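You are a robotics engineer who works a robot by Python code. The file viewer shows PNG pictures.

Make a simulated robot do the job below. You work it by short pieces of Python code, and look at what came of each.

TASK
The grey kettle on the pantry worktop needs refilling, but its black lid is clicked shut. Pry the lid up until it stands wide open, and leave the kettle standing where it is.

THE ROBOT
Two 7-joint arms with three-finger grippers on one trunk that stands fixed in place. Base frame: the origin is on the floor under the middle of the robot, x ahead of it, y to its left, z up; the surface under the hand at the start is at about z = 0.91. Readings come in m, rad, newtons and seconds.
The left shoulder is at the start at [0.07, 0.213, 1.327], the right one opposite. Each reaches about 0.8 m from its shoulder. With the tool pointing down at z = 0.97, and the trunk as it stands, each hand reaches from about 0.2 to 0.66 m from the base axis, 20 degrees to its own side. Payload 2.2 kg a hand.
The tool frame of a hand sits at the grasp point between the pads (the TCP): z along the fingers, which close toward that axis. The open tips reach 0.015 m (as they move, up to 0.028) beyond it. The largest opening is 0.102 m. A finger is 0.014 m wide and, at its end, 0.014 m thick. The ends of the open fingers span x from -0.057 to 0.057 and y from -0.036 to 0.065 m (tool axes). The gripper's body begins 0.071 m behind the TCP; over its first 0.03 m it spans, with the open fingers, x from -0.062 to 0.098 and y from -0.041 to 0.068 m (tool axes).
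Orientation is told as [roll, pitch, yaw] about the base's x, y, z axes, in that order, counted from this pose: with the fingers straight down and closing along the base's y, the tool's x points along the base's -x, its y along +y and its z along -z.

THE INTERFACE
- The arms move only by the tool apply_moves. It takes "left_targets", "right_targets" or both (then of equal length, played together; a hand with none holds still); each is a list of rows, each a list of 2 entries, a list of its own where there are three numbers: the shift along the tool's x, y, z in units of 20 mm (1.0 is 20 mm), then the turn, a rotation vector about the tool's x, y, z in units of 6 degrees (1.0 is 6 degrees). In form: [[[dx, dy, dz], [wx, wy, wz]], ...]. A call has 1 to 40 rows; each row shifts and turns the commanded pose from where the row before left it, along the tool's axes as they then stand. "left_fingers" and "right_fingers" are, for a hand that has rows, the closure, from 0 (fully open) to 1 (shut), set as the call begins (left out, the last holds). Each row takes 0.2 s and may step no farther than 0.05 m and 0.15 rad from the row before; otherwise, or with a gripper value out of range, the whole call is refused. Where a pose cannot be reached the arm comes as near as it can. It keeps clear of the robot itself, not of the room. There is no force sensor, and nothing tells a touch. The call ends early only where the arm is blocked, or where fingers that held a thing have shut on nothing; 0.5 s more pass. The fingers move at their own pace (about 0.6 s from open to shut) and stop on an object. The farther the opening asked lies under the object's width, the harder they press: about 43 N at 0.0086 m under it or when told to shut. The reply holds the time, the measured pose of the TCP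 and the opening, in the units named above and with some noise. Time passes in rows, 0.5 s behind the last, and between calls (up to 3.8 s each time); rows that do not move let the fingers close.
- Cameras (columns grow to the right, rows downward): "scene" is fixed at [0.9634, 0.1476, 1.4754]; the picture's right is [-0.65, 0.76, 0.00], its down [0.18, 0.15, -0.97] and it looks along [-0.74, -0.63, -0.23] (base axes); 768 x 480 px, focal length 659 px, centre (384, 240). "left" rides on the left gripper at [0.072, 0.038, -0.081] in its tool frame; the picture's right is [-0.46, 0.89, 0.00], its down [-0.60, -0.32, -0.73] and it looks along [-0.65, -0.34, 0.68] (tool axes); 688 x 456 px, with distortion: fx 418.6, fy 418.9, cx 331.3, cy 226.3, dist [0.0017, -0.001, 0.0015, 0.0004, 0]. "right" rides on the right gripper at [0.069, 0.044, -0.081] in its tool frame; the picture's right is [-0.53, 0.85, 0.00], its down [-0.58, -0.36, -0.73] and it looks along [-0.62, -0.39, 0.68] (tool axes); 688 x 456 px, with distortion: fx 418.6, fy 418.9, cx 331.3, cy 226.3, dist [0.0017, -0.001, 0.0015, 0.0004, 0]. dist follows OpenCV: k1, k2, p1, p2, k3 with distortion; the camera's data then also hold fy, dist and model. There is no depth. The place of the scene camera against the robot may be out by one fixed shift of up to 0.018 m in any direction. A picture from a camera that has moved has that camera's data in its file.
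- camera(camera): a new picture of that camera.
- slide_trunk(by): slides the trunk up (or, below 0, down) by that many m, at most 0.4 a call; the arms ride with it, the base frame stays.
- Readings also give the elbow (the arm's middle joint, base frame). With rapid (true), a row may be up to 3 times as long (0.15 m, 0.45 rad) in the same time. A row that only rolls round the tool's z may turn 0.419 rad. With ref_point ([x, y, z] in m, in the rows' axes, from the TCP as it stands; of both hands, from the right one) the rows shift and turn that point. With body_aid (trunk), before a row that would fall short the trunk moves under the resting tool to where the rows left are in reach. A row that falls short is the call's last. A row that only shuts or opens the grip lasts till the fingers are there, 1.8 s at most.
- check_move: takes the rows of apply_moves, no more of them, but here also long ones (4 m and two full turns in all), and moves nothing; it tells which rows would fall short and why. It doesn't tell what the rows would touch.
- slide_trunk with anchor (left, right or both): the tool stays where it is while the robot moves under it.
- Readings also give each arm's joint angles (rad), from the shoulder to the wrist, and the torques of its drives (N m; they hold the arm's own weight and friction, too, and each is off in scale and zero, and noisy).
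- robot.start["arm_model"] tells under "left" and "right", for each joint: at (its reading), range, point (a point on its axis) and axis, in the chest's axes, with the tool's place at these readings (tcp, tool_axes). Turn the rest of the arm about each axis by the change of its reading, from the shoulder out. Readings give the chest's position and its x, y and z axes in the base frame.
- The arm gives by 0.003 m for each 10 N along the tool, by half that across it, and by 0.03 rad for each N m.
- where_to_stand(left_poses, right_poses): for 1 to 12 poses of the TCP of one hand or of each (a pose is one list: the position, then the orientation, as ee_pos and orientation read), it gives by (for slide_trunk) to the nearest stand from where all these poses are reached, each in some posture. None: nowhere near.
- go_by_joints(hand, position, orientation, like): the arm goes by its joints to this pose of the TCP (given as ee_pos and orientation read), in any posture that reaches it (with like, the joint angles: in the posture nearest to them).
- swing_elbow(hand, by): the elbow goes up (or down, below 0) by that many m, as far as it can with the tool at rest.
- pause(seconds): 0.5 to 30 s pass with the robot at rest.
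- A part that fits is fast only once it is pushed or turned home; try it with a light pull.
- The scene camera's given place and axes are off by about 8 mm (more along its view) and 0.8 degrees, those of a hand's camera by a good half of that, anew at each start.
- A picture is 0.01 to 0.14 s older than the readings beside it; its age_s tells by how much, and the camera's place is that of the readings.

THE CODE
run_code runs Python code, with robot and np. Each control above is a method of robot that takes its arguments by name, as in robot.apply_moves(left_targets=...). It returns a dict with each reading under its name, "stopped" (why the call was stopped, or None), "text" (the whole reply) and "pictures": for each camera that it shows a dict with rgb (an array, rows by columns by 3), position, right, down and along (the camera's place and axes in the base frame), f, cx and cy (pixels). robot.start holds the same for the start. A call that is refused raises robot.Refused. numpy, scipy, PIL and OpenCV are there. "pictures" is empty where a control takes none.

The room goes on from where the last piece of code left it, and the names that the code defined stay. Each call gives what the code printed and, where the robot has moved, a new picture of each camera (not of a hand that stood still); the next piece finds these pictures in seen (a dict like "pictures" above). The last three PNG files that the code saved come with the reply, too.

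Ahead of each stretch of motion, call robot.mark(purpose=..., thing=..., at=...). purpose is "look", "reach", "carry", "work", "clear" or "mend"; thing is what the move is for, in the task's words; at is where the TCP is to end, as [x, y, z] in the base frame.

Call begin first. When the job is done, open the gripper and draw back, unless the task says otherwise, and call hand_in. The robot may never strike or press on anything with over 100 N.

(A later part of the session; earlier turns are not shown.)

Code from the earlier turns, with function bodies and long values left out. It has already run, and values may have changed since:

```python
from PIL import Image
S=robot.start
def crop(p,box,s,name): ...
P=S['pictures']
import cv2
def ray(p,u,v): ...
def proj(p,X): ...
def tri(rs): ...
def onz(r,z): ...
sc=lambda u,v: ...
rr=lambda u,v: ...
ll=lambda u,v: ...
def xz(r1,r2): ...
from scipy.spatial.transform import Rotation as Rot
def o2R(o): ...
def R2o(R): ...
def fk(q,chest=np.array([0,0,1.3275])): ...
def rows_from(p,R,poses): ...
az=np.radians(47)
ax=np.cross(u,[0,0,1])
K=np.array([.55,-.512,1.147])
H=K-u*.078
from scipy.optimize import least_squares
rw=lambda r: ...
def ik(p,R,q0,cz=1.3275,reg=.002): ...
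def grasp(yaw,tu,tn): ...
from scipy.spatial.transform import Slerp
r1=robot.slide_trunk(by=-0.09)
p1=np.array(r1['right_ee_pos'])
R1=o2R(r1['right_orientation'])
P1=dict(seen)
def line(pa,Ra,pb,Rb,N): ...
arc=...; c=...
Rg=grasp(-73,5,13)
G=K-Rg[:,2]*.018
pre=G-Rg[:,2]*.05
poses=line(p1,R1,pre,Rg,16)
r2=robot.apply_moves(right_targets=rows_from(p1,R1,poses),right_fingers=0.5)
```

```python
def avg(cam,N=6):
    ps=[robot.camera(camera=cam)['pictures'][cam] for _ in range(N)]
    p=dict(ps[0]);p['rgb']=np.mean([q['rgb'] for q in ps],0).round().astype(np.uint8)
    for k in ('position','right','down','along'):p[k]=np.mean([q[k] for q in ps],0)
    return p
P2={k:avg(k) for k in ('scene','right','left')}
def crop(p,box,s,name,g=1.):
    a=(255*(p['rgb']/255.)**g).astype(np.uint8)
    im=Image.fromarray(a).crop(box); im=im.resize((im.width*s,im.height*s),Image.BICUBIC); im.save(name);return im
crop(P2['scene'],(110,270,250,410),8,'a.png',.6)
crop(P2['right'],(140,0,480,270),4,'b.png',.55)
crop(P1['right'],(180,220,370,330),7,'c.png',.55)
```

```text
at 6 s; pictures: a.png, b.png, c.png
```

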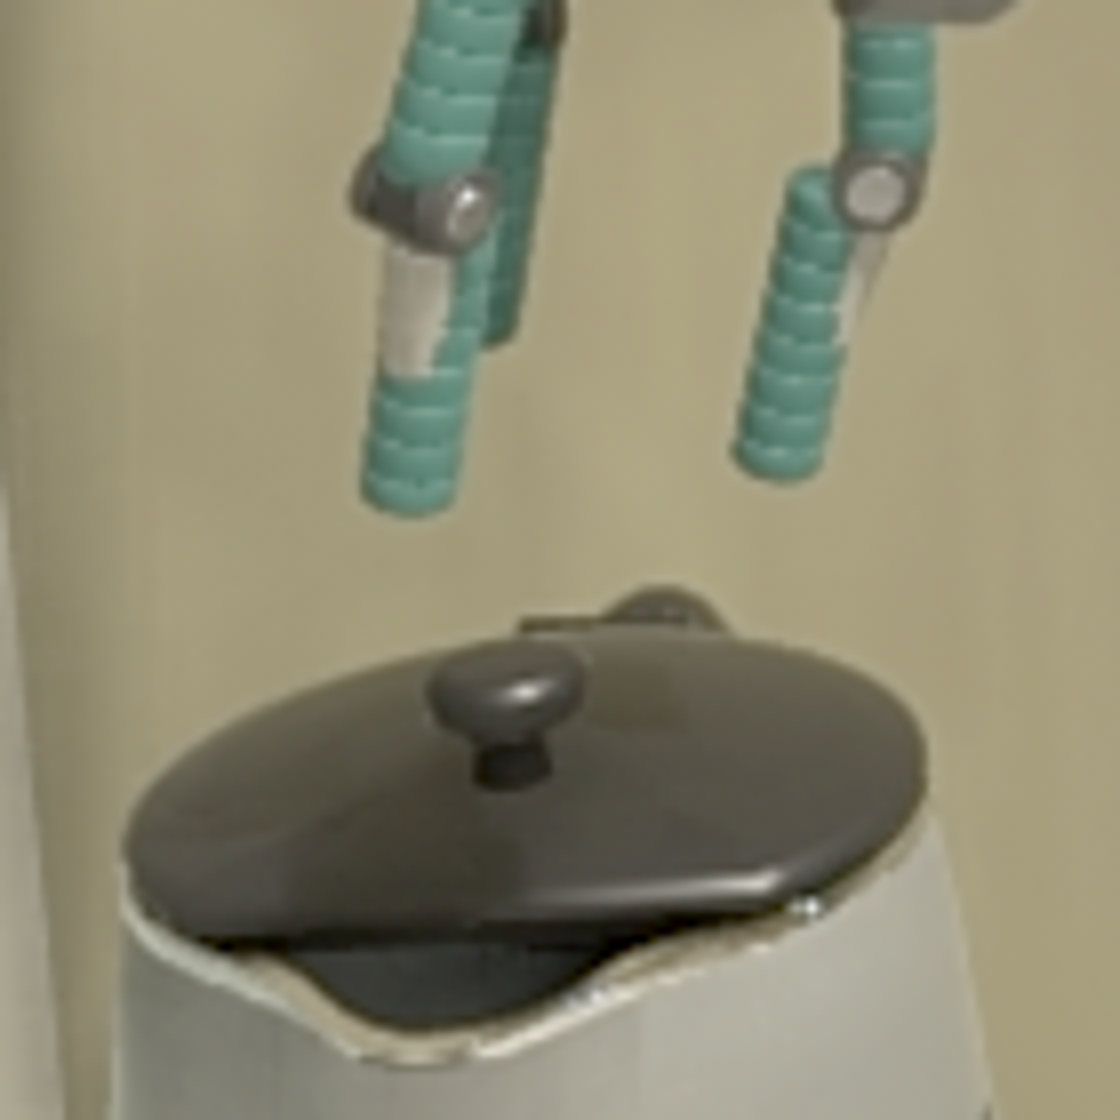

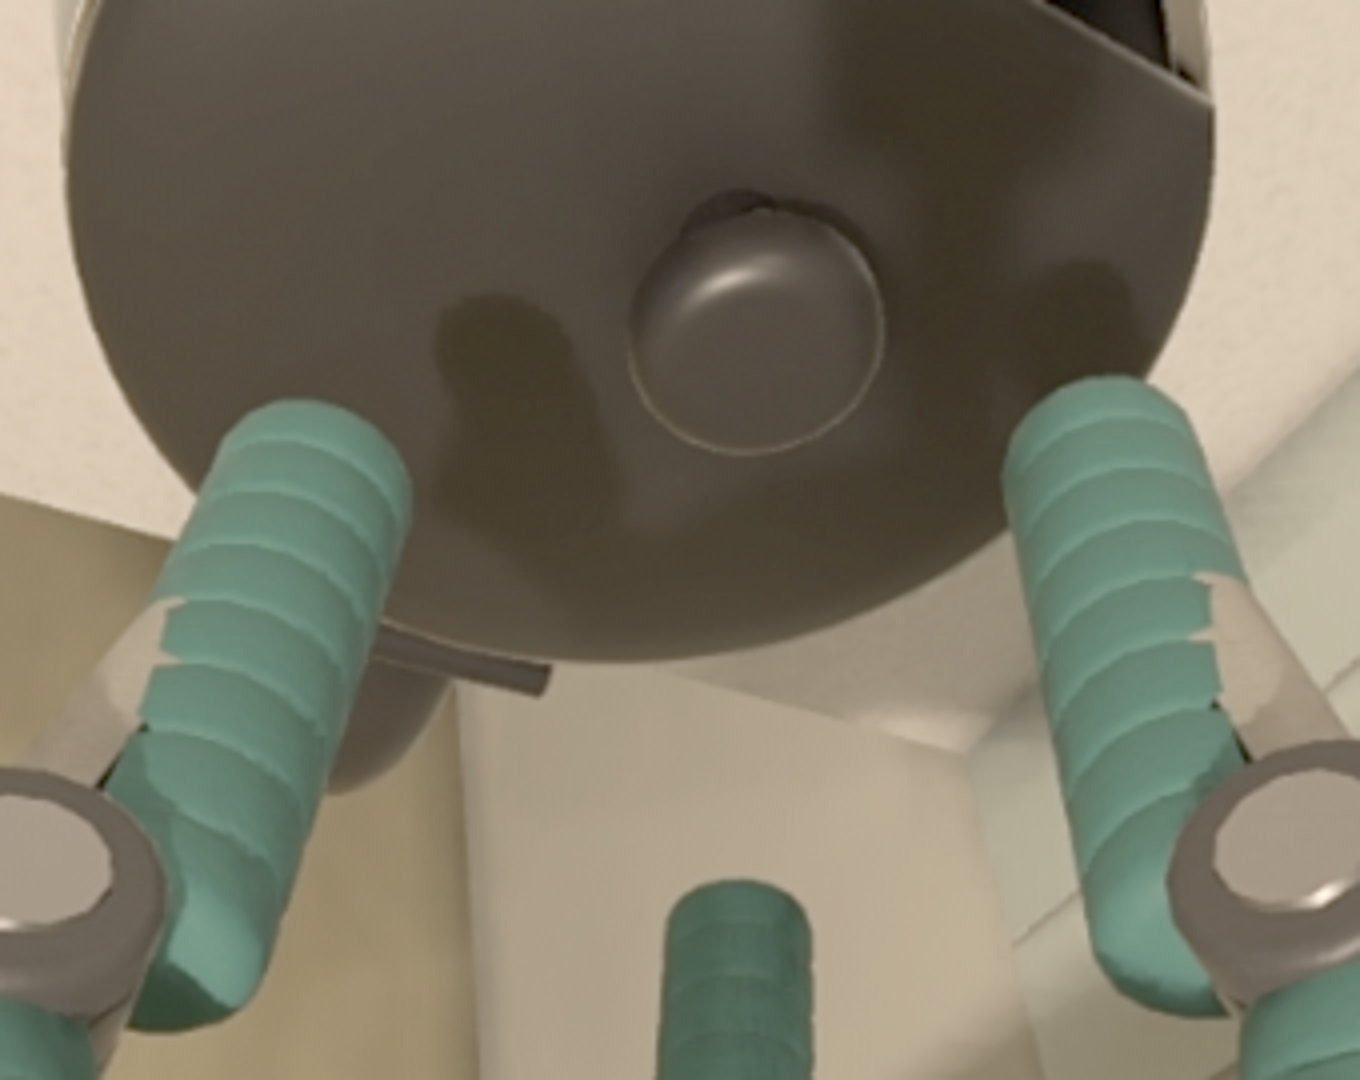

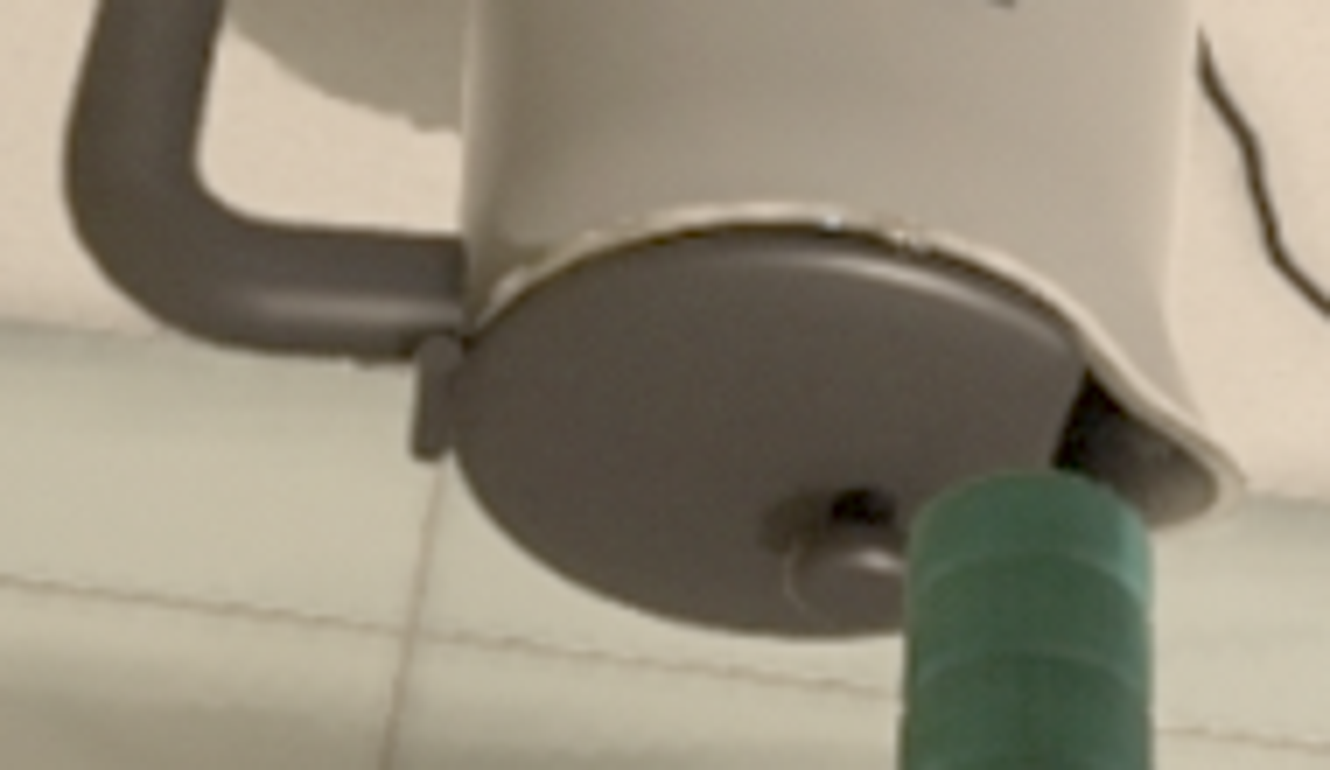

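```python
from scipy import ndimage as ndi
def pose(r,h): return np.array(r[h+'_ee_pos']),o2R(r[h+'_orientation'])
def camR(p): 
    U,_,V=np.linalg.svd(np.array([p['right'],p['down'],p['along']]).T);return U@V
def corr(p,d):
    R=camR(p);q=dict(p);q['position']=p['position']+R@d[:3];R=R@Rot.from_rotvec(d[3:]).as_matrix()
    q['right'],q['down'],q['along']=R.T;return q
def outline(p,c,rad):
    a=p['rgb'].astype(float);t=(a[...,1]-a[...,0])/(a[...,1]+a[...,0]+8)
    big=cv2.resize(ndi.gaussian_filter(t,.5),None,fx=4,fy=4,interpolation=cv2.INTER_CUBIC)
    cs,_=cv2.findContours((big>.075).astype(np.uint8),cv2.RETR_EXTERNAL,cv2.CHAIN_APPROX_NONE)
    pts=(np.concatenate([x[:,0] for x in cs if len(x)>100])+.5)/4-.5
    pts=pts[np.linalg.norm(pts-c,axis=1)<rad];return pts[np.linspace(0,len(pts)-1,16).astype(int)]
FA=np.radians([90,-30,210])
# (picture, camera, reading, hand, finger, tip pixel, radius)
FO=[(P['right'],'right',S,'right',1,(108,108),50),(P['right'],'right',S,'right',0,(520,96),50),(P['right'],'right',S,'right',2,(327,302),50),
(P2['right'],'right',r2,'right',1,(217,122),36),(P2['right'],'right',r2,'right',0,(416,116),36),(P2['right'],'right',r2,'right',2,(325,234),50),
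(P2['scene'],'scene',r2,'right',0,(161,332),14),(P2['scene'],'scene',r2,'right',1,(207,327),14),
(P['scene'],'scene',S,'right',2,(404,130),16),(P['scene'],'scene',S,'right',1,(451,126),16),(P['scene'],'scene',S,'right',0,(490,131),16),
(P1['scene'],'scene',r1,'right',2,(404,204),16),(P1['scene'],'scene',r1,'right',1,(449,193),16),(P1['scene'],'scene',r1,'right',0,(486,206),16),
(P1['scene'],'scene',r1,'left',2,(517,303),20),(P['scene'],'scene',S,'left',2,(522,205),20)]
FO=[f+(outline(f[0],f[5],f[6]),) for f in FO]
th=np.linspace(0,2*np.pi,24,endpoint=False)
def fing(k,rad,zt,fr):
    c=np.array([np.cos(FA[k]),np.sin(FA[k]),0])*rad
    return np.concatenate([c+np.c_[r*np.cos(th),r*np.sin(th),np.full(24,z)] for r,z in ((fr,zt-.045),(fr,zt-.002),(fr-.0006,zt-.0006),(fr-.002,zt))])
D=np.c_[np.cos(np.linspace(0,2*np.pi,720,endpoint=False)),np.sin(np.linspace(0,2*np.pi,720,endpoint=False))]
def sdist(pts,hullpts): return (pts@D.T-(hullpts@D.T).max(0)).max(1)
s8=lambda *a:np.array([110,270])+np.array(a).reshape(-1,2)/8-.5
r4=lambda *a:np.array([140,0])+np.array(a).reshape(-1,2)/4-.5
r7=lambda *a:np.array([180,220])+np.array(a).reshape(-1,2)/7-.5
r5=lambda *a:np.array([190,70])+np.array(a).reshape(-1,2)/5-.5
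l6=lambda *a:np.array([20,150])+np.array(a).reshape(-1,2)/6-.5
V={'s':(P2['scene'],'scene'),'r0':(P['right'],'right'),'r1':(P1['right'],'right'),'r2':(P2['right'],'right'),'l':(P['left'],'left')}
PO=[('knob','s',s8(506,694)),('knob','r0',r5(582,872)),('knob','r2',r4(757,331)),('knob','l',l6(337,700)),('knob','r1',r7(853,577)),
('hf','s',s8(521,629)),('hf','r0',r5(308,798)),('hf','r1',r7(428,450)),('hf','r2',r4(546,681)),('hn','r1',r7(436,350)),('hn','r0',r5(315,735)),
('sp','s',s8(416,1058)),('sp','r0',r5(828,832)),('sp','r1',r7(1243,490)),('sp','l',l6(720,665)),
('cf','r2',r4(1213,104)),('cf','r0',r5(665,918)),('cf','l',l6(542,750)),('cn','r0',r5(724,718)),('cn','r1',r7(1088,358)),('cn','l',l6(522,520)),
('stem','s',s8(512,772)),('stem','r2',r4(738,241)),('stem','r1',r7(862,506))]
LO=[('r2',r4(100,10,68,170,95,330,180,480,450,642,620,661,800,632,960,558,1160,355,1208,200)),('r1',r7(456,440,520,552,680,622,820,637,560,276,720,228,900,245)),('r0',r5(326,775,380,880,530,938,420,655,540,633)),('s',s8(126,850,150,795,927,765,905,705))]
KO=[('r2',r4(629,340,660,415,745,455,840,420,885,330,850,242,650,275)),('s',s8(428,692,584,688,506,642))]
def model(x):
    C=x[18:21];a=x[21];u=np.array([np.cos(a),np.sin(a),0]);v=np.cross(u,[0,0,1]);z=np.array([0,0,1.])
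    Rl,ku,kz,hu,hz,hw,su,sz,cu,stz,kr,kh=x[22:34];cw=np.sqrt(Rl**2-cu**2)
    M=dict(knob=C+ku*u+kz*z,hf=C-hu*u+hz*z+hw*v,hn=C-hu*u+hz*z-hw*v,sp=C+su*u+sz*z,cf=C+cu*u+cw*v,cn=C+cu*u-cw*v,stem=C+ku*u+stz*z,u=u,v=v,C=C)
    t=np.linspace(0,2*np.pi,120);ring=np.c_[np.cos(t),np.sin(t),0*t]
    M['lid']=np.r_[C+Rl*ring-.0015*z,C+(Rl-.0007)*ring+.0015*z]
    M['head']=np.concatenate([M['knob']+(kr-kh+kh*np.cos(b))*ring[::3]+kh*np.sin(b)*z for b in np.linspace(-1.57,1.57,11)])
    return M
CI=dict(scene=0,right=6,left=12)
def res(x):
    cc=lambda p,c:corr(p,x[CI[c]:CI[c]+6]);M=model(x);out=[]
    for nme,v,px in PO: out+=list((proj(cc(*V[v]),M[nme])-px)[0]/(1.2 if v>='r2' and v<'s' else .7))
    for v,px in LO: out+=list(sdist(px,proj(cc(*V[v]),M['lid']))/(1.5 if v=='r2' else 1))
    for v,px in KO: out+=list(sdist(px,proj(cc(*V[v]),M['head'])))
    for p,c,r,h,k,_,_,pts in FO:
        t,R=pose(r,h);g=r[h+'_grip_width'];zt=x[34] if g>.09 else x[35]
        out+=list(sdist(pts,proj(cc(p,c),fing(k,g/2+x[36],zt,x[37])@R.T+t))/(2.5 if c=='right' else 1.2))
    out+=list(x[:3]/.014)+list(x[3:6]/.012)+list(x[6:9]/.004)+list(x[9:12]/.007)+list(x[12:15]/.004)+list(x[15:18]/.007)
    out+=[(x[34]-.016)/.001,(x[35]-.0275)/.001,(x[36]-.007)/.001]
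    return np.array(out)
x0=np.r_[np.zeros(18),.535,-.528,1.125,az,.058,.022,.022,.06,0,.018,.085,-.005,.044,.008,.0115,.005,.016,.0275,.007,.007]
sol=least_squares(res,x0,x_scale=.001,loss='soft_l1',diff_step=None);x=sol.x
sd=np.sqrt(np.diag(np.linalg.inv(sol.jac.T@sol.jac)))
print(sol.cost,len(sol.fun));print(x[:18].reshape(3,6));print(x[18:22],np.degrees(x[21]),sd[18:22]);print('Rl,ku,kz,hu,hz,hw,su,sz,cu,stz,kr,kh',x[22:34],sd[22:34]);print(x[34:])
M=model(x);print({k:v for k,v in M.items() if v.ndim==1});print(sol.fun[:2*len(PO)].round(1))
```

```text
80.10937567887868 361
[[-0.0075  0.0087 -0.0057 -0.0045  0.0326  0.0007]
 [ 0.0054 -0.0041 -0.0002 -0.0028 -0.0046 -0.0102]
 [ 0.0022  0.0015 -0.0004 -0.0014  0.0058 -0.0048]]
[ 0.5437 -0.5188  1.1215  0.784 ] 44.920378000925524 [0.0004 0.0007 0.0017 0.0077]
Rl,ku,kz,hu,hz,hw,su,sz,cu,stz,kr,kh [ 0.0596  0.0132  0.0228  0.0623  0.0009  0.014   0.0805 -0.0035  0.0433
  0.0088  0.0123  0.0061] [0.0003 0.0005 0.0006 0.0009 0.0009 0.0009 0.0008 0.0008 0.0005 0.0007
 0.0002 0.0018]
[0.015  0.0301 0.0087 0.0065]
{'knob': array([ 0.553 , -0.5095,  1.1443]), 'hf': array([ 0.5095, -0.5727,  1.1223]), 'hn': array([ 0.4897, -0.5528,  1.1223]), 'sp': array([ 0.6007, -0.4619,  1.1179]), 'cf': array([ 0.6032, -0.5171,  1.1215]), 'cn': array([ 0.5455, -0.4592,  1.1215]), 'stem': array([ 0.553 , -0.5095,  1.1303]), 'u': array([0.7081, 0.7061, 0.    ]), 'v': array([ 0.7061, -0.7081,  0.    ]), 'C': array([ 0.5437, -0.5188,  1.1215])}
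[ 0.2 -0.9 -0.6 -0.9  0.2  1.  -0.5  0.2  2.6 -0.3 -0.4  0.4 -1.8 -0.
  0.5  0.8 -0.7 -0.3  1.2  1.9 -1.2 -2.1  1.6  0.5 -1.8  0.5  0.3  1.6
  0.4 -0.6 -0.1  0.3 -1.1 -1.2  0.7  0.3  0.5  0.9  1.4 -1.5 -0.4  0.2
  0.3  0.6 -0.   0.6  1.6 -0. ]
at 6 s; pictures: none, as the robot has not moved
```

```python
from PIL import ImageDraw
def cc(p,c): return corr(p,x[CI[c]:CI[c]+6])
def overlay(p,c,box,s,name,r=None,ang=0,extra=None):
    im=crop(p,box,s,name,.6);d=ImageDraw.Draw(im);q=cc(p,c)
    T=lambda X:(proj(q,X)+.5-box[:2])*s
    Hh=(M['hf']+M['hn'])/2;Q=Rot.from_rotvec(M['v']*np.radians(ang)).as_matrix();rot=lambda X:(X-Hh)@Q.T+Hh
    def hull(X,col):
        h=cv2.convexHull(T(X).astype(np.float32))[:,0];d.line([tuple(a) for a in np.r_[h,h[:1]]],fill=col)
    d.line([tuple(a) for a in T(rot(M['lid'][:120]))],fill='red');hull(rot(M['head']),'yellow')
    for k in ('hf','hn','sp','cf','cn','stem'):
        a=T(M[k] if k=='sp' else rot(M[k]))[0];d.ellipse([a[0]-3,a[1]-3,a[0]+3,a[1]+3],fill='cyan')
    if r is not None:
        t,R=pose(r,'right');g=r['right_grip_width']
        for k in range(3):hull(fing(k,g/2+x[36],x[34] if g>.09 else x[35],x[37])@R.T+t,'magenta')
    for f in FO:
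        if f[0] is p:
            for a in (f[-1]+.5-box[:2])*s:d.ellipse([a[0]-2,a[1]-2,a[0]+2,a[1]+2],fill='white')
    im.save(name)
overlay(P2['scene'],'scene',(110,270,250,410),7,'a.png',r2)
overlay(P2['right'],'right',(140,0,480,270),3,'b.png',r2)
overlay(P['right'],'right',(0,40,688,400),2,'c.png',S)
n0=2*len(PO)+sum(len(a[1]) for a in LO+KO)
print(sol.fun[2*len(PO):n0].round(1));print(sol.fun[n0:n0+16*len(FO)].reshape(-1,16).round(1))
```

```text
[-0.2  0.7  1.1  1.3  0.3 -0.2 -0.6 -0.8  0.7  0.3 -0.1  0.7 -0.1 -0.5
 -0.3  0.5 -0.2 -1.8 -0.9  0.3 -0.7  0.3 -0.6 -1.1 -0.7 -0.3  0.2  0.1
  0.8  0.1  0.1  0.1 -0.6 -0.8 -0.9 -1.2]
[[-0.  -0.5 -0.4 -0.2 -0.1  0.5  0.5  0.8  1.2  1.2  1.1  0.8  0.5  0.2
   0.  -0. ]
 [-0.4 -0.6 -0.6 -0.6 -0.1 -0.1 -0.  -0.1 -0.4 -0.4  0.6  0.5  0.2 -0.
  -0.3 -0.4]
 [-0.3 -0.4 -0.1 -0.2 -0.2 -0.1 -0.3 -0.2  0.1  0.3  0.1  0.3  0.4  0.2
  -0.3 -0.3]
 [ 0.3  0.6  0.7  0.9  0.9  0.7  1.  -0.3  0.1 -0.   0.   0.   0.1  0.
   0.1  0.3]
 [ 0.7  0.6  1.   0.9  0.8  0.7  0.5  0.2 -3.1  0.3  0.1 -0.2 -0.3 -0.
   0.5  0.7]
 [-0.4  0.   0.3  0.1  0.2  0.3  0.2  0.2 -0.3 -0.2 -0.5 -0.4 -0.4 -0.4
  -0.5 -0.4]
 [-0.1 -0.2 -0.3 -0.2 -0.3 -0.5 -0.3 -0.2 -0.2 -0.2 -0.1  0.2  0.1 -0.
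  -0.1 -0.1]
 [-0.2  0.1 -0.1 -0.  -0.   0.  -0.1 -0.3 -0.2 -0.4 -0.5 -0.6 -0.3 -0.5
  -0.3 -0.3]
 [ 0.6  0.6  0.8  0.5  0.5  0.5  0.7  0.5  0.6  0.2 -0.7 -1.  -1.  -1.1
  -1.3 -1.6]
 [ 0.3  0.1  0.2  0.2  0.1  0.1  0.3  0.3  0.5  0.1 -0.9 -0.7 -0.6 -0.7
  -0.7 -0.6]
 [ 2.4  0.3  0.6  0.5  0.7  0.8  0.7  0.4  0.5  0.4 -0.2  1.1  2.3  4.7
   6.9  9.3]
 [-0.3 -0.4 -0.4 -0.4 -0.4 -0.4 -0.5 -0.4 -0.3 -0.4  0.2 -0.1 -0.1 -0.4
  -0.4 -0.4]
 [-0.9 -1.  -0.8 -0.9 -0.7 -0.8 -0.8 -0.5 -0.2 -0.1  0.4  0.3  0.2  0.2
   0.1  0.2]
 [-0.5 -0.6 -0.5 -0.6 -0.5 -0.3 -0.8 -0.6 -0.5 -0.4 -0.  -0.1 -0.   0.1
   0.2  0.1]
 [-0.1 -0.  -0.2 -0.3 -0.4 -0.3 -0.3 -0.4 -0.3 -0.2 -0.  -0.2  0.1 -0.3
  -0.3 -0.4]
 [-0.1 -0.3 -0.4 -0.3 -0.5 -0.3  0.3  0.3  0.5  0.2  0.1  0.   0.1 -0.1
  -0.3 -0.2]]
at 6 s; pictures: a.png, b.png, c.png
```

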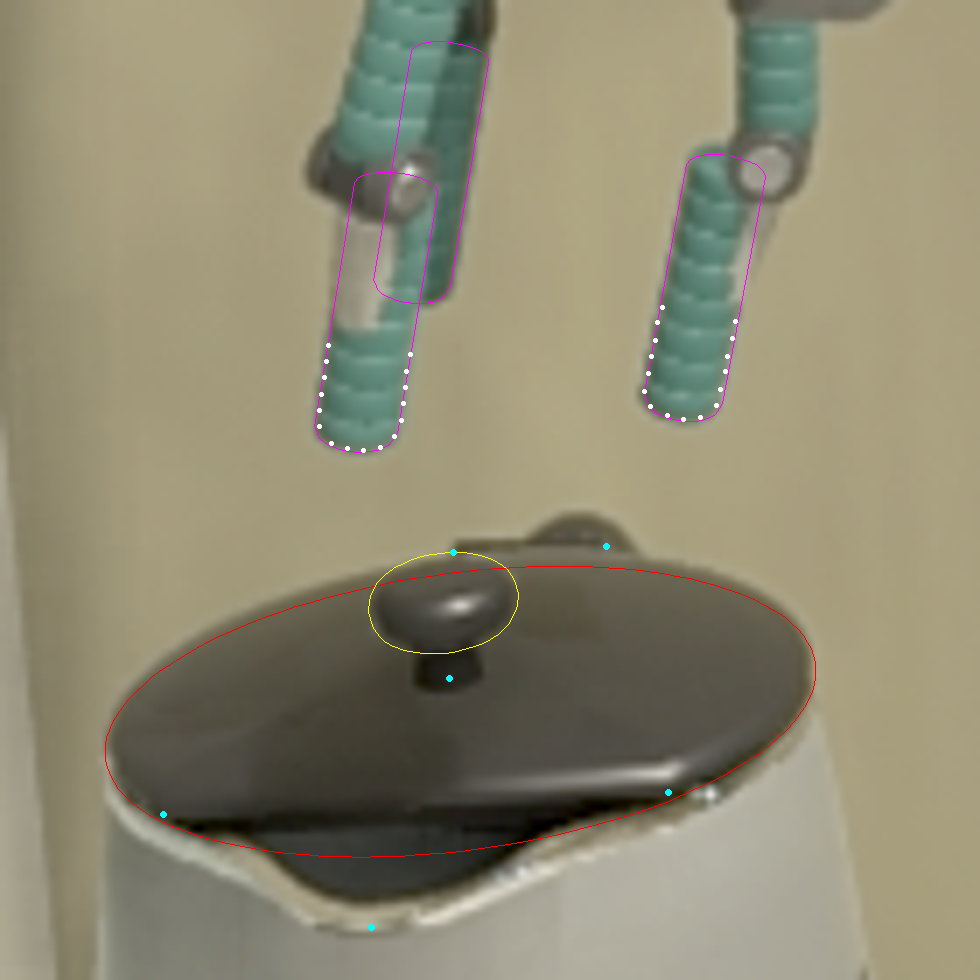

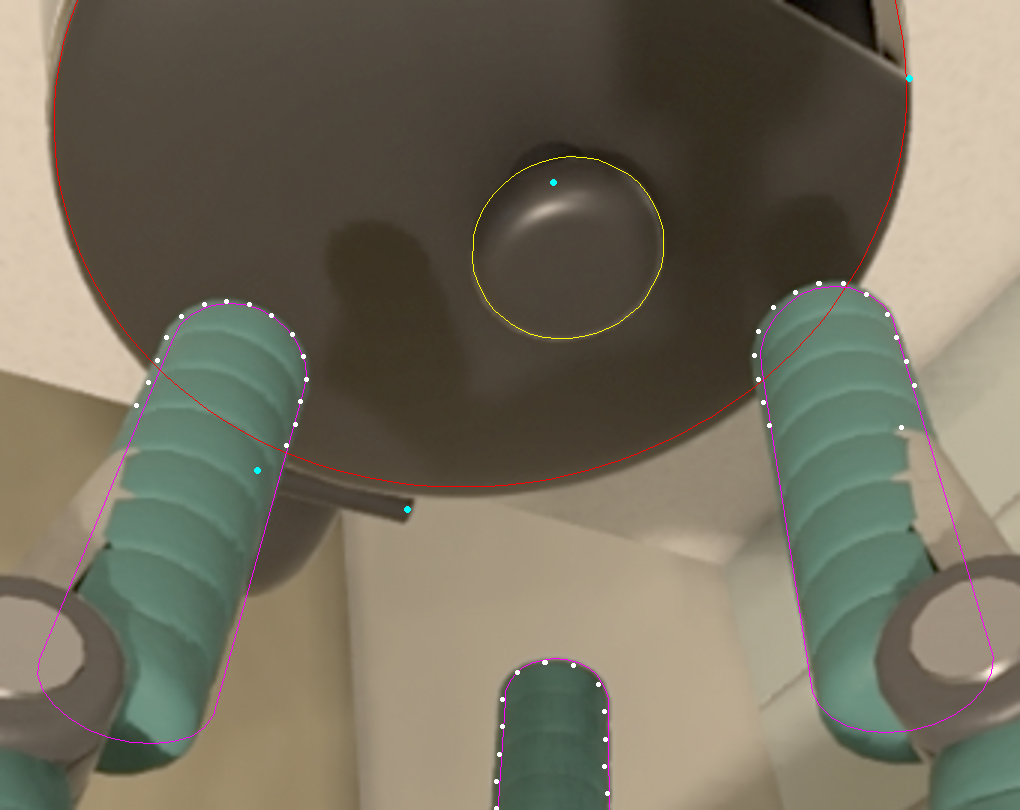

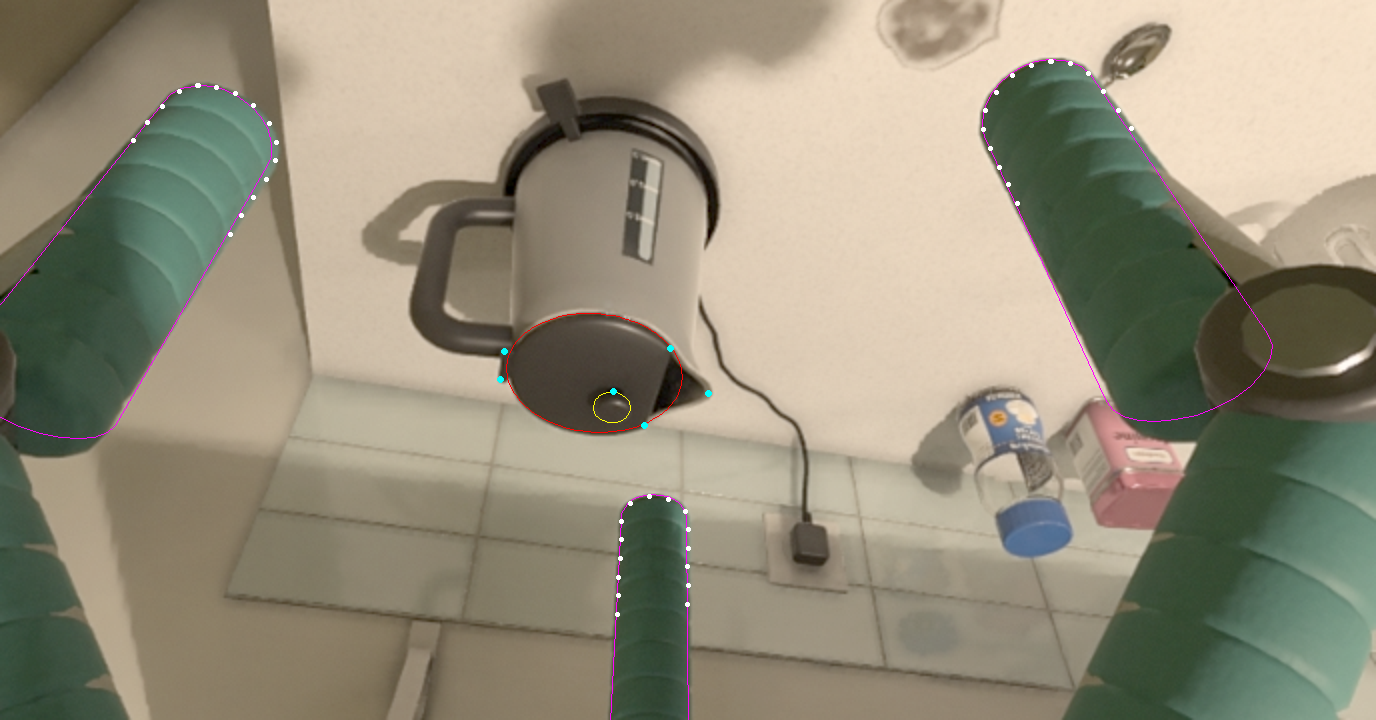

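```python
q=cc(P2['right'],'right')
for a,b,z in (((1030,0),(1213,106),1.124),((375,658),(542,697),1.123)):
    d=onz(ray(q,*r4(*b)[0]),z)-onz(ray(q,*r4(*a)[0]),z);print(np.degrees(np.arctan2(d[1],d[0]))+90)
K=M['knob'];G=K-Rg[:,2]*.0215
robot.mark(purpose="reach",thing="knob of the kettle's black lid",at=G.tolist())
r3=robot.apply_moves(right_targets=rows_from(pre,Rg,line(pre,Rg,G,Rg,6)),right_fingers=0.6);print(r3['text'],G)
P3={k:avg(k,4) for k in ('scene','right')}
overlay(P3['scene'],'scene',(110,270,250,410),7,'a.png',r3)
overlay(P3['right'],'right',(140,30,520,330),3,'b.png',r3)
```

```text
44.89222167111676
46.570773442870895
time_s: 7.2
left_ee_pos: [0.4046, -0.0812, 1.2871]
left_orientation: [0.001, 0.001, 0.001]
left_grip_width: 0.0999
left_joint angles: [2.047, -0.082, -1.269, 1.148, 1.932, -1.977, 1.379]
left_joint torques: [14.17, 2.41, 3.88, -2.35, -0.06, -0.13, 0.17]
left_elbow: [0.3306, 0.1601, 1.3812]
right_ee_pos: [0.5493, -0.5061, 1.1657]
right_orientation: [0.038, -0.24, -1.271]
right_grip_width: 0.0386
right_joint angles: [-0.789, 2.403, 0.415, 1.002, -1.021, 1.339, -1.951]
right_joint torques: [15.29, 6.53, 4.32, -4.32, -0.36, -0.3, 0.12]
right_elbow: [0.2529, -0.4042, 1.3783]
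right joints allow a turn about the tool's z of: [5.061, -1.047]
trunk travel left (down, up): [-0.775, 0.165]
chest position: [0.0006, -0.0003, 1.2379]
chest axes: [[1.0, 0.0, 0.0], [0.0, 1.0, 0.0], [0.0, 0.0, 1.0]] [ 0.5507 -0.5048  1.1652]
at 7 s; pictures: scene, right, a.png, b.png
```

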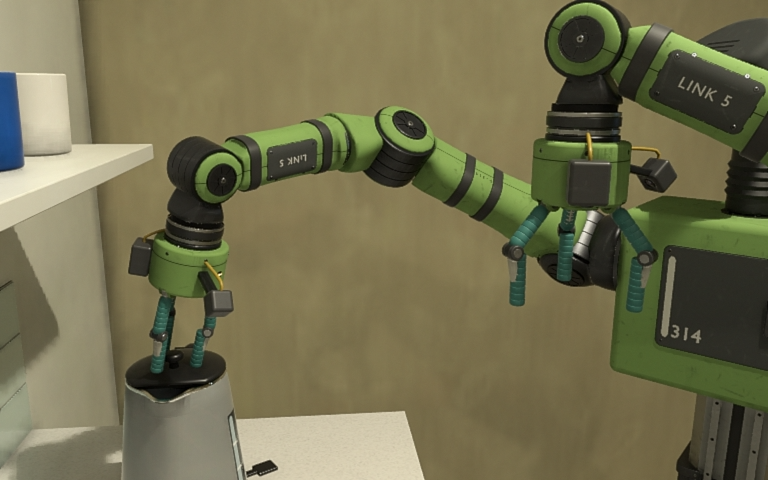

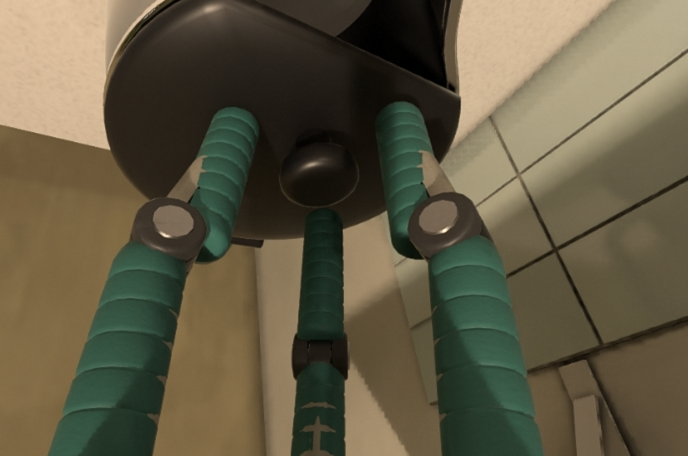

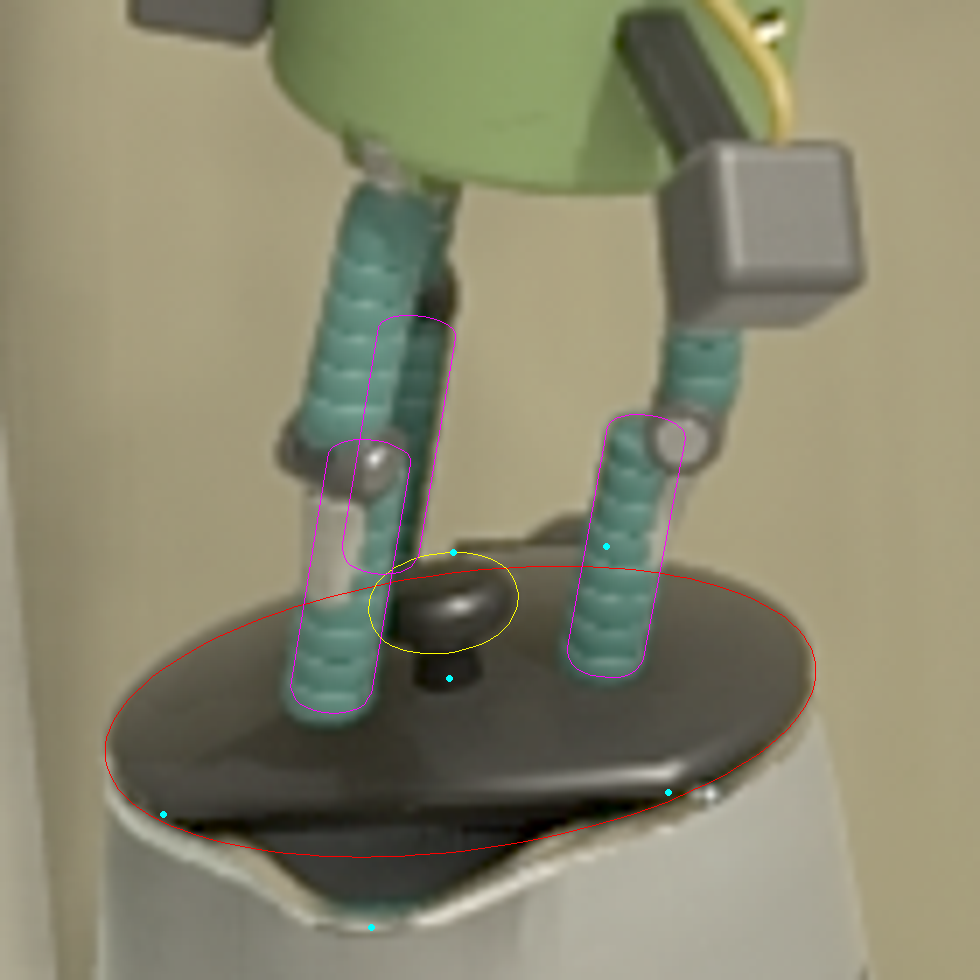

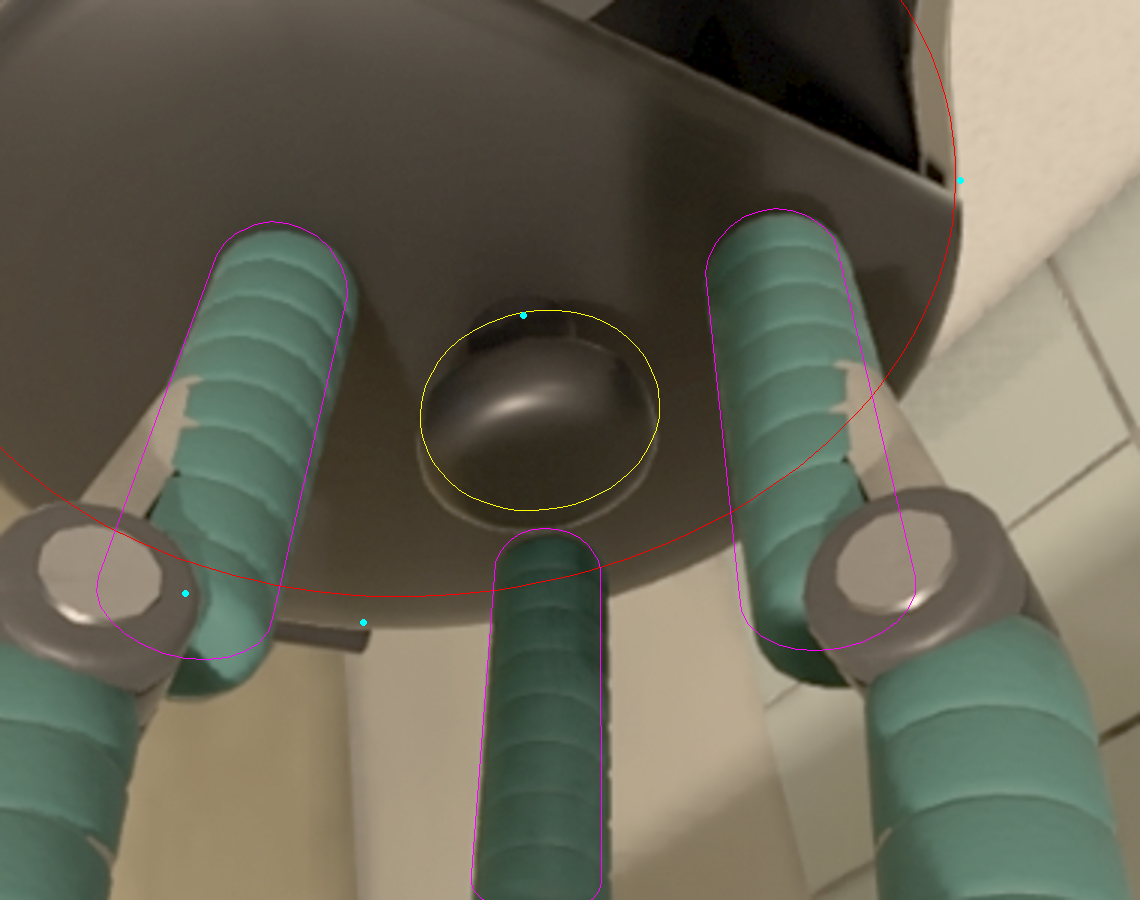

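```python
rr3=[robot.camera(camera='right') for _ in range(8)]
print(rr3[0].keys())
print(np.array([a['pictures']['right']['position'] for a in rr3]), r3['pictures'].keys())
for r,p in ((S,P['right']),(r1,P1['right']),(r2,P2['right']),(r3,P3['right'])):
    t,R=pose(r,'right');print(R.T@(p['position']-t),Rot.from_matrix(R.T@camR(p)).as_rotvec())
if 'right_ee_pos' in rr3[0]:
    print(np.mean([a['right_ee_pos'] for a in rr3],0),np.mean([a['right_orientation'] for a in rr3],0))
crop(P3['right'],(90,0,480,270),4,'b.png',.55)
```

```text
dict_keys(['stopped', 'text', 'taken', 'pictures'])
[[ 0.562  -0.4117  1.23  ]
 [ 0.562  -0.4117  1.23  ]
 [ 0.562  -0.4117  1.23  ]
 [ 0.562  -0.4117  1.23  ]
 [ 0.562  -0.4117  1.23  ]
 [ 0.562  -0.4117  1.23  ]
 [ 0.562  -0.4117  1.23  ]
 [ 0.562  -0.4117  1.23  ]] dict_keys([])
[ 0.0686  0.0428 -0.0821] [-0.4779 -0.8687  1.9936]
[ 0.0711  0.0425 -0.0828] [-0.4755 -0.8682  1.9948]
[ 0.0696  0.0431 -0.0809] [-0.4754 -0.8676  1.9931]
[ 0.0687  0.0431 -0.0814] [-0.479  -0.8686  1.991 ]
at 7 s; pictures: b.png
```

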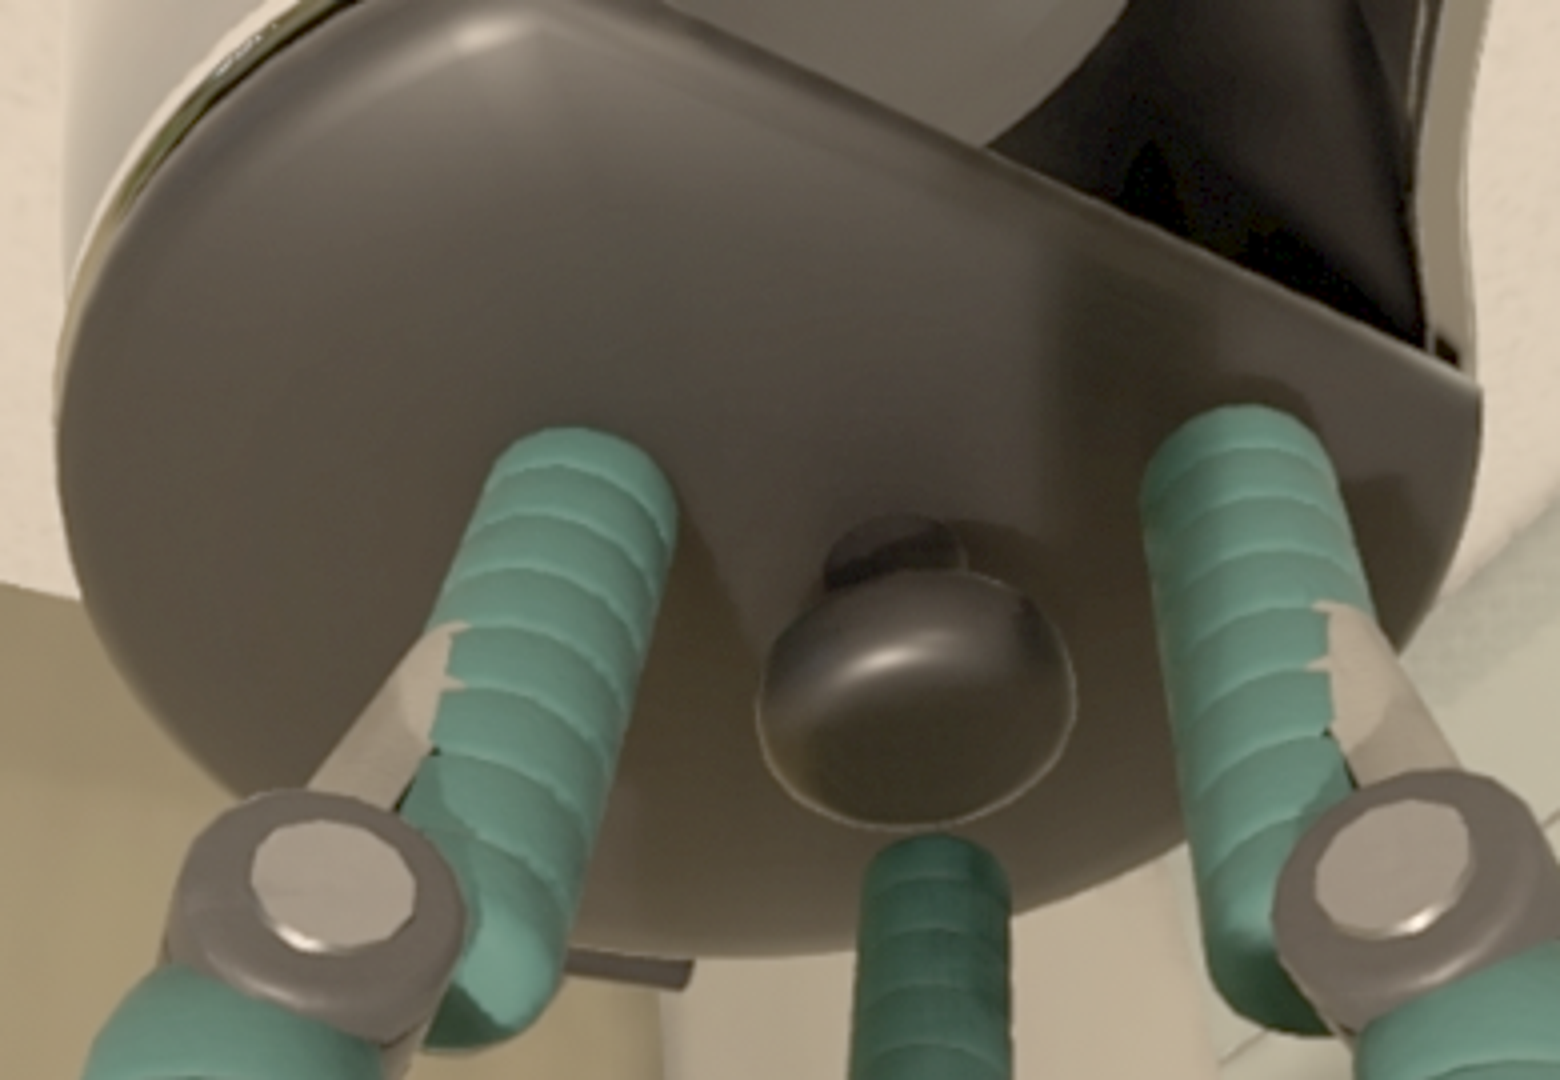

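```python
r43=lambda *a:np.array([90,0])+np.array(a).reshape(-1,2)/4-.5
V['r3']=(P3['right'],'right')
PO2=PO+[('knob','r3',r43(917,699)),('hf','r3',r43(688,975)),('cf','r3',r43(1480,390)),('stem','r3',r43(895,570))]
LO2=LO+[('r3',r43(58,420,90,600,200,780,110,245,250,85,1482,440,1440,600))]
KO2=KO+[('r3',r43(757,710,800,795,910,830,1030,780,1076,690,1040,605,950,570,790,625))]
FO2=[f for i,f in enumerate(FO) if i!=10]+[f+(outline(f[0],f[5],f[6]),) for f in [(P3['right'],'right',r3,'right',1,(235,128),30),(P3['right'],'right',r3,'right',0,(400,122),30),(P3['right'],'right',r3,'right',2,(324,222),50)]]
RS=[S,r1,r2,r3];tc=np.array([.0695,.043,-.0815]);Rc=Rot.from_rotvec([-.477,-.8683,1.993]).as_matrix()
def tool(y,i):
    t,R=pose(RS[i],'right');return t+y[38+3*i:41+3*i],R
def handcam(t,R):
    p=dict(P['right']);p['position']=t+R@tc;p['right'],p['down'],p['along']=(R@Rc).T;return p
def res2(y):
    M=model(y);out=[]
    C={'s':corr(P['scene'],y[:6]),'l':corr(P['left'],y[12:18])}
    for i in range(4):
        h=handcam(*tool(y,i));C['r%d'%i]=corr(h,y[6:12]);out+=list((h['position']-V['r%d'%i][0]['position'])/.0007)
    out+=list(y[38:50]/.0007)+list((tool(y,2)[0]-pre)/.001)+list((tool(y,3)[0]-G)/.001)
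    for nme,v,px in PO2: out+=list((proj(C[v],M[nme])-px)[0]/(1.5 if v in('r2','r3') else .8))
    for v,px in LO2: out+=list(sdist(px,proj(C[v],M['lid']))/(2 if v in('r2','r3') else 1))
    for v,px in KO2: out+=list(sdist(px,proj(C[v],M['head'])))
    for p,c,r,h,k,_,_,pts in FO2:
        i=[a is r for a in RS].index(True);t,R=tool(y,i) if h=='right' else pose(r,h);g=r[h+'_grip_width'];zt=y[34] if g>.09 else y[35]+(y[50] if i==3 else 0)
        out+=list(sdist(pts,proj(C['s' if c=='scene' else 'r%d'%i],fing(k,g/2+y[36],zt,y[37])@R.T+t))/(3 if c=='right' else 1.5))
    out+=list(y[:3]/.014)+list(y[3:6]/.012)+list(y[6:9]/.004)+list(y[9:12]/.007)+list(y[12:15]/.004)+list(y[15:18]/.007)
    out+=[(y[34]-.016)/.001,(y[35]-.0275)/.001,(y[36]-.007)/.001,y[50]/.001]
    return np.array(out)
sol=least_squares(res2,np.r_[x[:38],np.zeros(13)],x_scale=.001,loss='soft_l1');x=sol.x
print(sol.cost,len(sol.fun));print(x[:18].reshape(3,6));print(x[18:22],np.degrees(x[21]));print('Rl,ku,kz,hu,hz,hw,su,sz,cu,stz,kr,kh',x[22:34]);print(x[34:])
M=model(x);print({k:v for k,v in M.items() if v.ndim==1})
t,R=tool(x,3);print('tool',t,G,'knob in tool',R.T@(M['knob']-t))
```

```text
39.92953540796305 447
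[[-0.0026  0.0101 -0.0022 -0.0018  0.0266  0.0048]
 [ 0.006  -0.0039  0.0014 -0.006  -0.008  -0.0099]
 [ 0.0015  0.0027 -0.0001 -0.0024  0.004  -0.0047]]
[ 0.5432 -0.519   1.1243  0.7831] 44.86661502840652
Rl,ku,kz,hu,hz,hw,su,sz,cu,stz,kr,kh [ 0.0588  0.0131  0.0222  0.0615  0.0008  0.014   0.0803 -0.0041  0.0428
  0.0084  0.0121  0.0056]
[ 0.0154  0.0277  0.0082  0.0065  0.0007 -0.0004  0.0002 -0.0008 -0.0003
  0.0011 -0.0001  0.0001 -0.0002  0.0008  0.0001 -0.0004  0.0009]
{'knob': array([ 0.5524, -0.5098,  1.1465]), 'hf': array([ 0.5095, -0.5723,  1.1251]), 'hn': array([ 0.4897, -0.5524,  1.1251]), 'sp': array([ 0.6001, -0.4623,  1.1203]), 'cf': array([ 0.602 , -0.5174,  1.1243]), 'cn': array([ 0.5451, -0.4602,  1.1243]), 'stem': array([ 0.5524, -0.5098,  1.1328]), 'u': array([0.7088, 0.7055, 0.    ]), 'v': array([ 0.7055, -0.7088,  0.    ]), 'C': array([ 0.5432, -0.519 ,  1.1243])}
tool [ 0.5501 -0.506   1.1653] [ 0.5507 -0.5048  1.1652] knob in tool [0.0003 0.0004 0.0193]
at 7 s; pictures: none, as the robot has not moved
```

```python
H=(M['hf']+M['hn'])/2+np.array([.0004,.0007,0]);ax=M['v']
def at(a):
    Q=Rot.from_rotvec(ax*np.radians(a)).as_matrix();return H+Q@(G-H),Q@Rg
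print(robot.check_move(right_targets=rows_from(G,Rg,[at(a) for a in range(3,112,3)]))['text'])
robot.mark(purpose="work",thing="kettle's black lid: grip its knob and pry it up",at=at(15)[0].tolist())
r4_=robot.apply_moves(right_targets=[[[0,0,0],[0,0,0]]],right_fingers=0.86);print(r4_['right_grip_width'],r4_['right_ee_pos'],r4_['right_joint torques'])
if 0.019<r4_['right_grip_width']<0.028:
    r5_=robot.apply_moves(right_targets=rows_from(G,Rg,[at(a) for a in (1,2.5,4.5,7,9.5,12,15)]));print(r5_['text'],at(15)[0])
    P5={k:avg(k,3) for k in ('scene','right')}
    overlay(P5['scene'],'scene',(100,270,290,480),5,'a.png',r5_,15)
```

```text
every row is in reach
0.0206 [0.5496, -0.5057, 1.1654] [15.72, 6.4, 3.95, -4.95, -0.52, -0.07, 0.14]
time_s: 9.9
left_ee_pos: [0.4052, -0.0796, 1.2885]
left_orientation: [0.001, 0.001, 0.001]
left_grip_width: 0.0999
left_joint angles: [2.047, -0.082, -1.269, 1.148, 1.932, -1.977, 1.379]
left_joint torques: [14.65, 2.5, 3.65, -1.9, -0.05, -0.1, 0.15]
left_elbow: [0.3306, 0.1601, 1.3812]
right_ee_pos: [0.5406, -0.5147, 1.1834]
right_orientation: [0.27, -0.118, -1.308]
right_grip_width: 0.0201
right_joint angles: [-0.649, 2.225, 0.449, 1.091, -0.983, 1.26, -1.983]
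right_joint torques: [14.68, 8.88, 5.68, -4.56, -0.37, -0.74, 0.03]
right_elbow: [0.2067, -0.4448, 1.3769]
right joints allow a turn about the tool's z of: [5.236, -1.047]
trunk travel left (down, up): [-0.775, 0.165]
chest position: [0.0001, -0.0002, 1.2379]
chest axes: [[1.0, 0.0, 0.0005], [0.0, 1.0, -0.0001], [-0.0005, 0.0001, 1.0]] [ 0.5415 -0.514   1.1835]
at 10 s; pictures: scene, right, a.png
```

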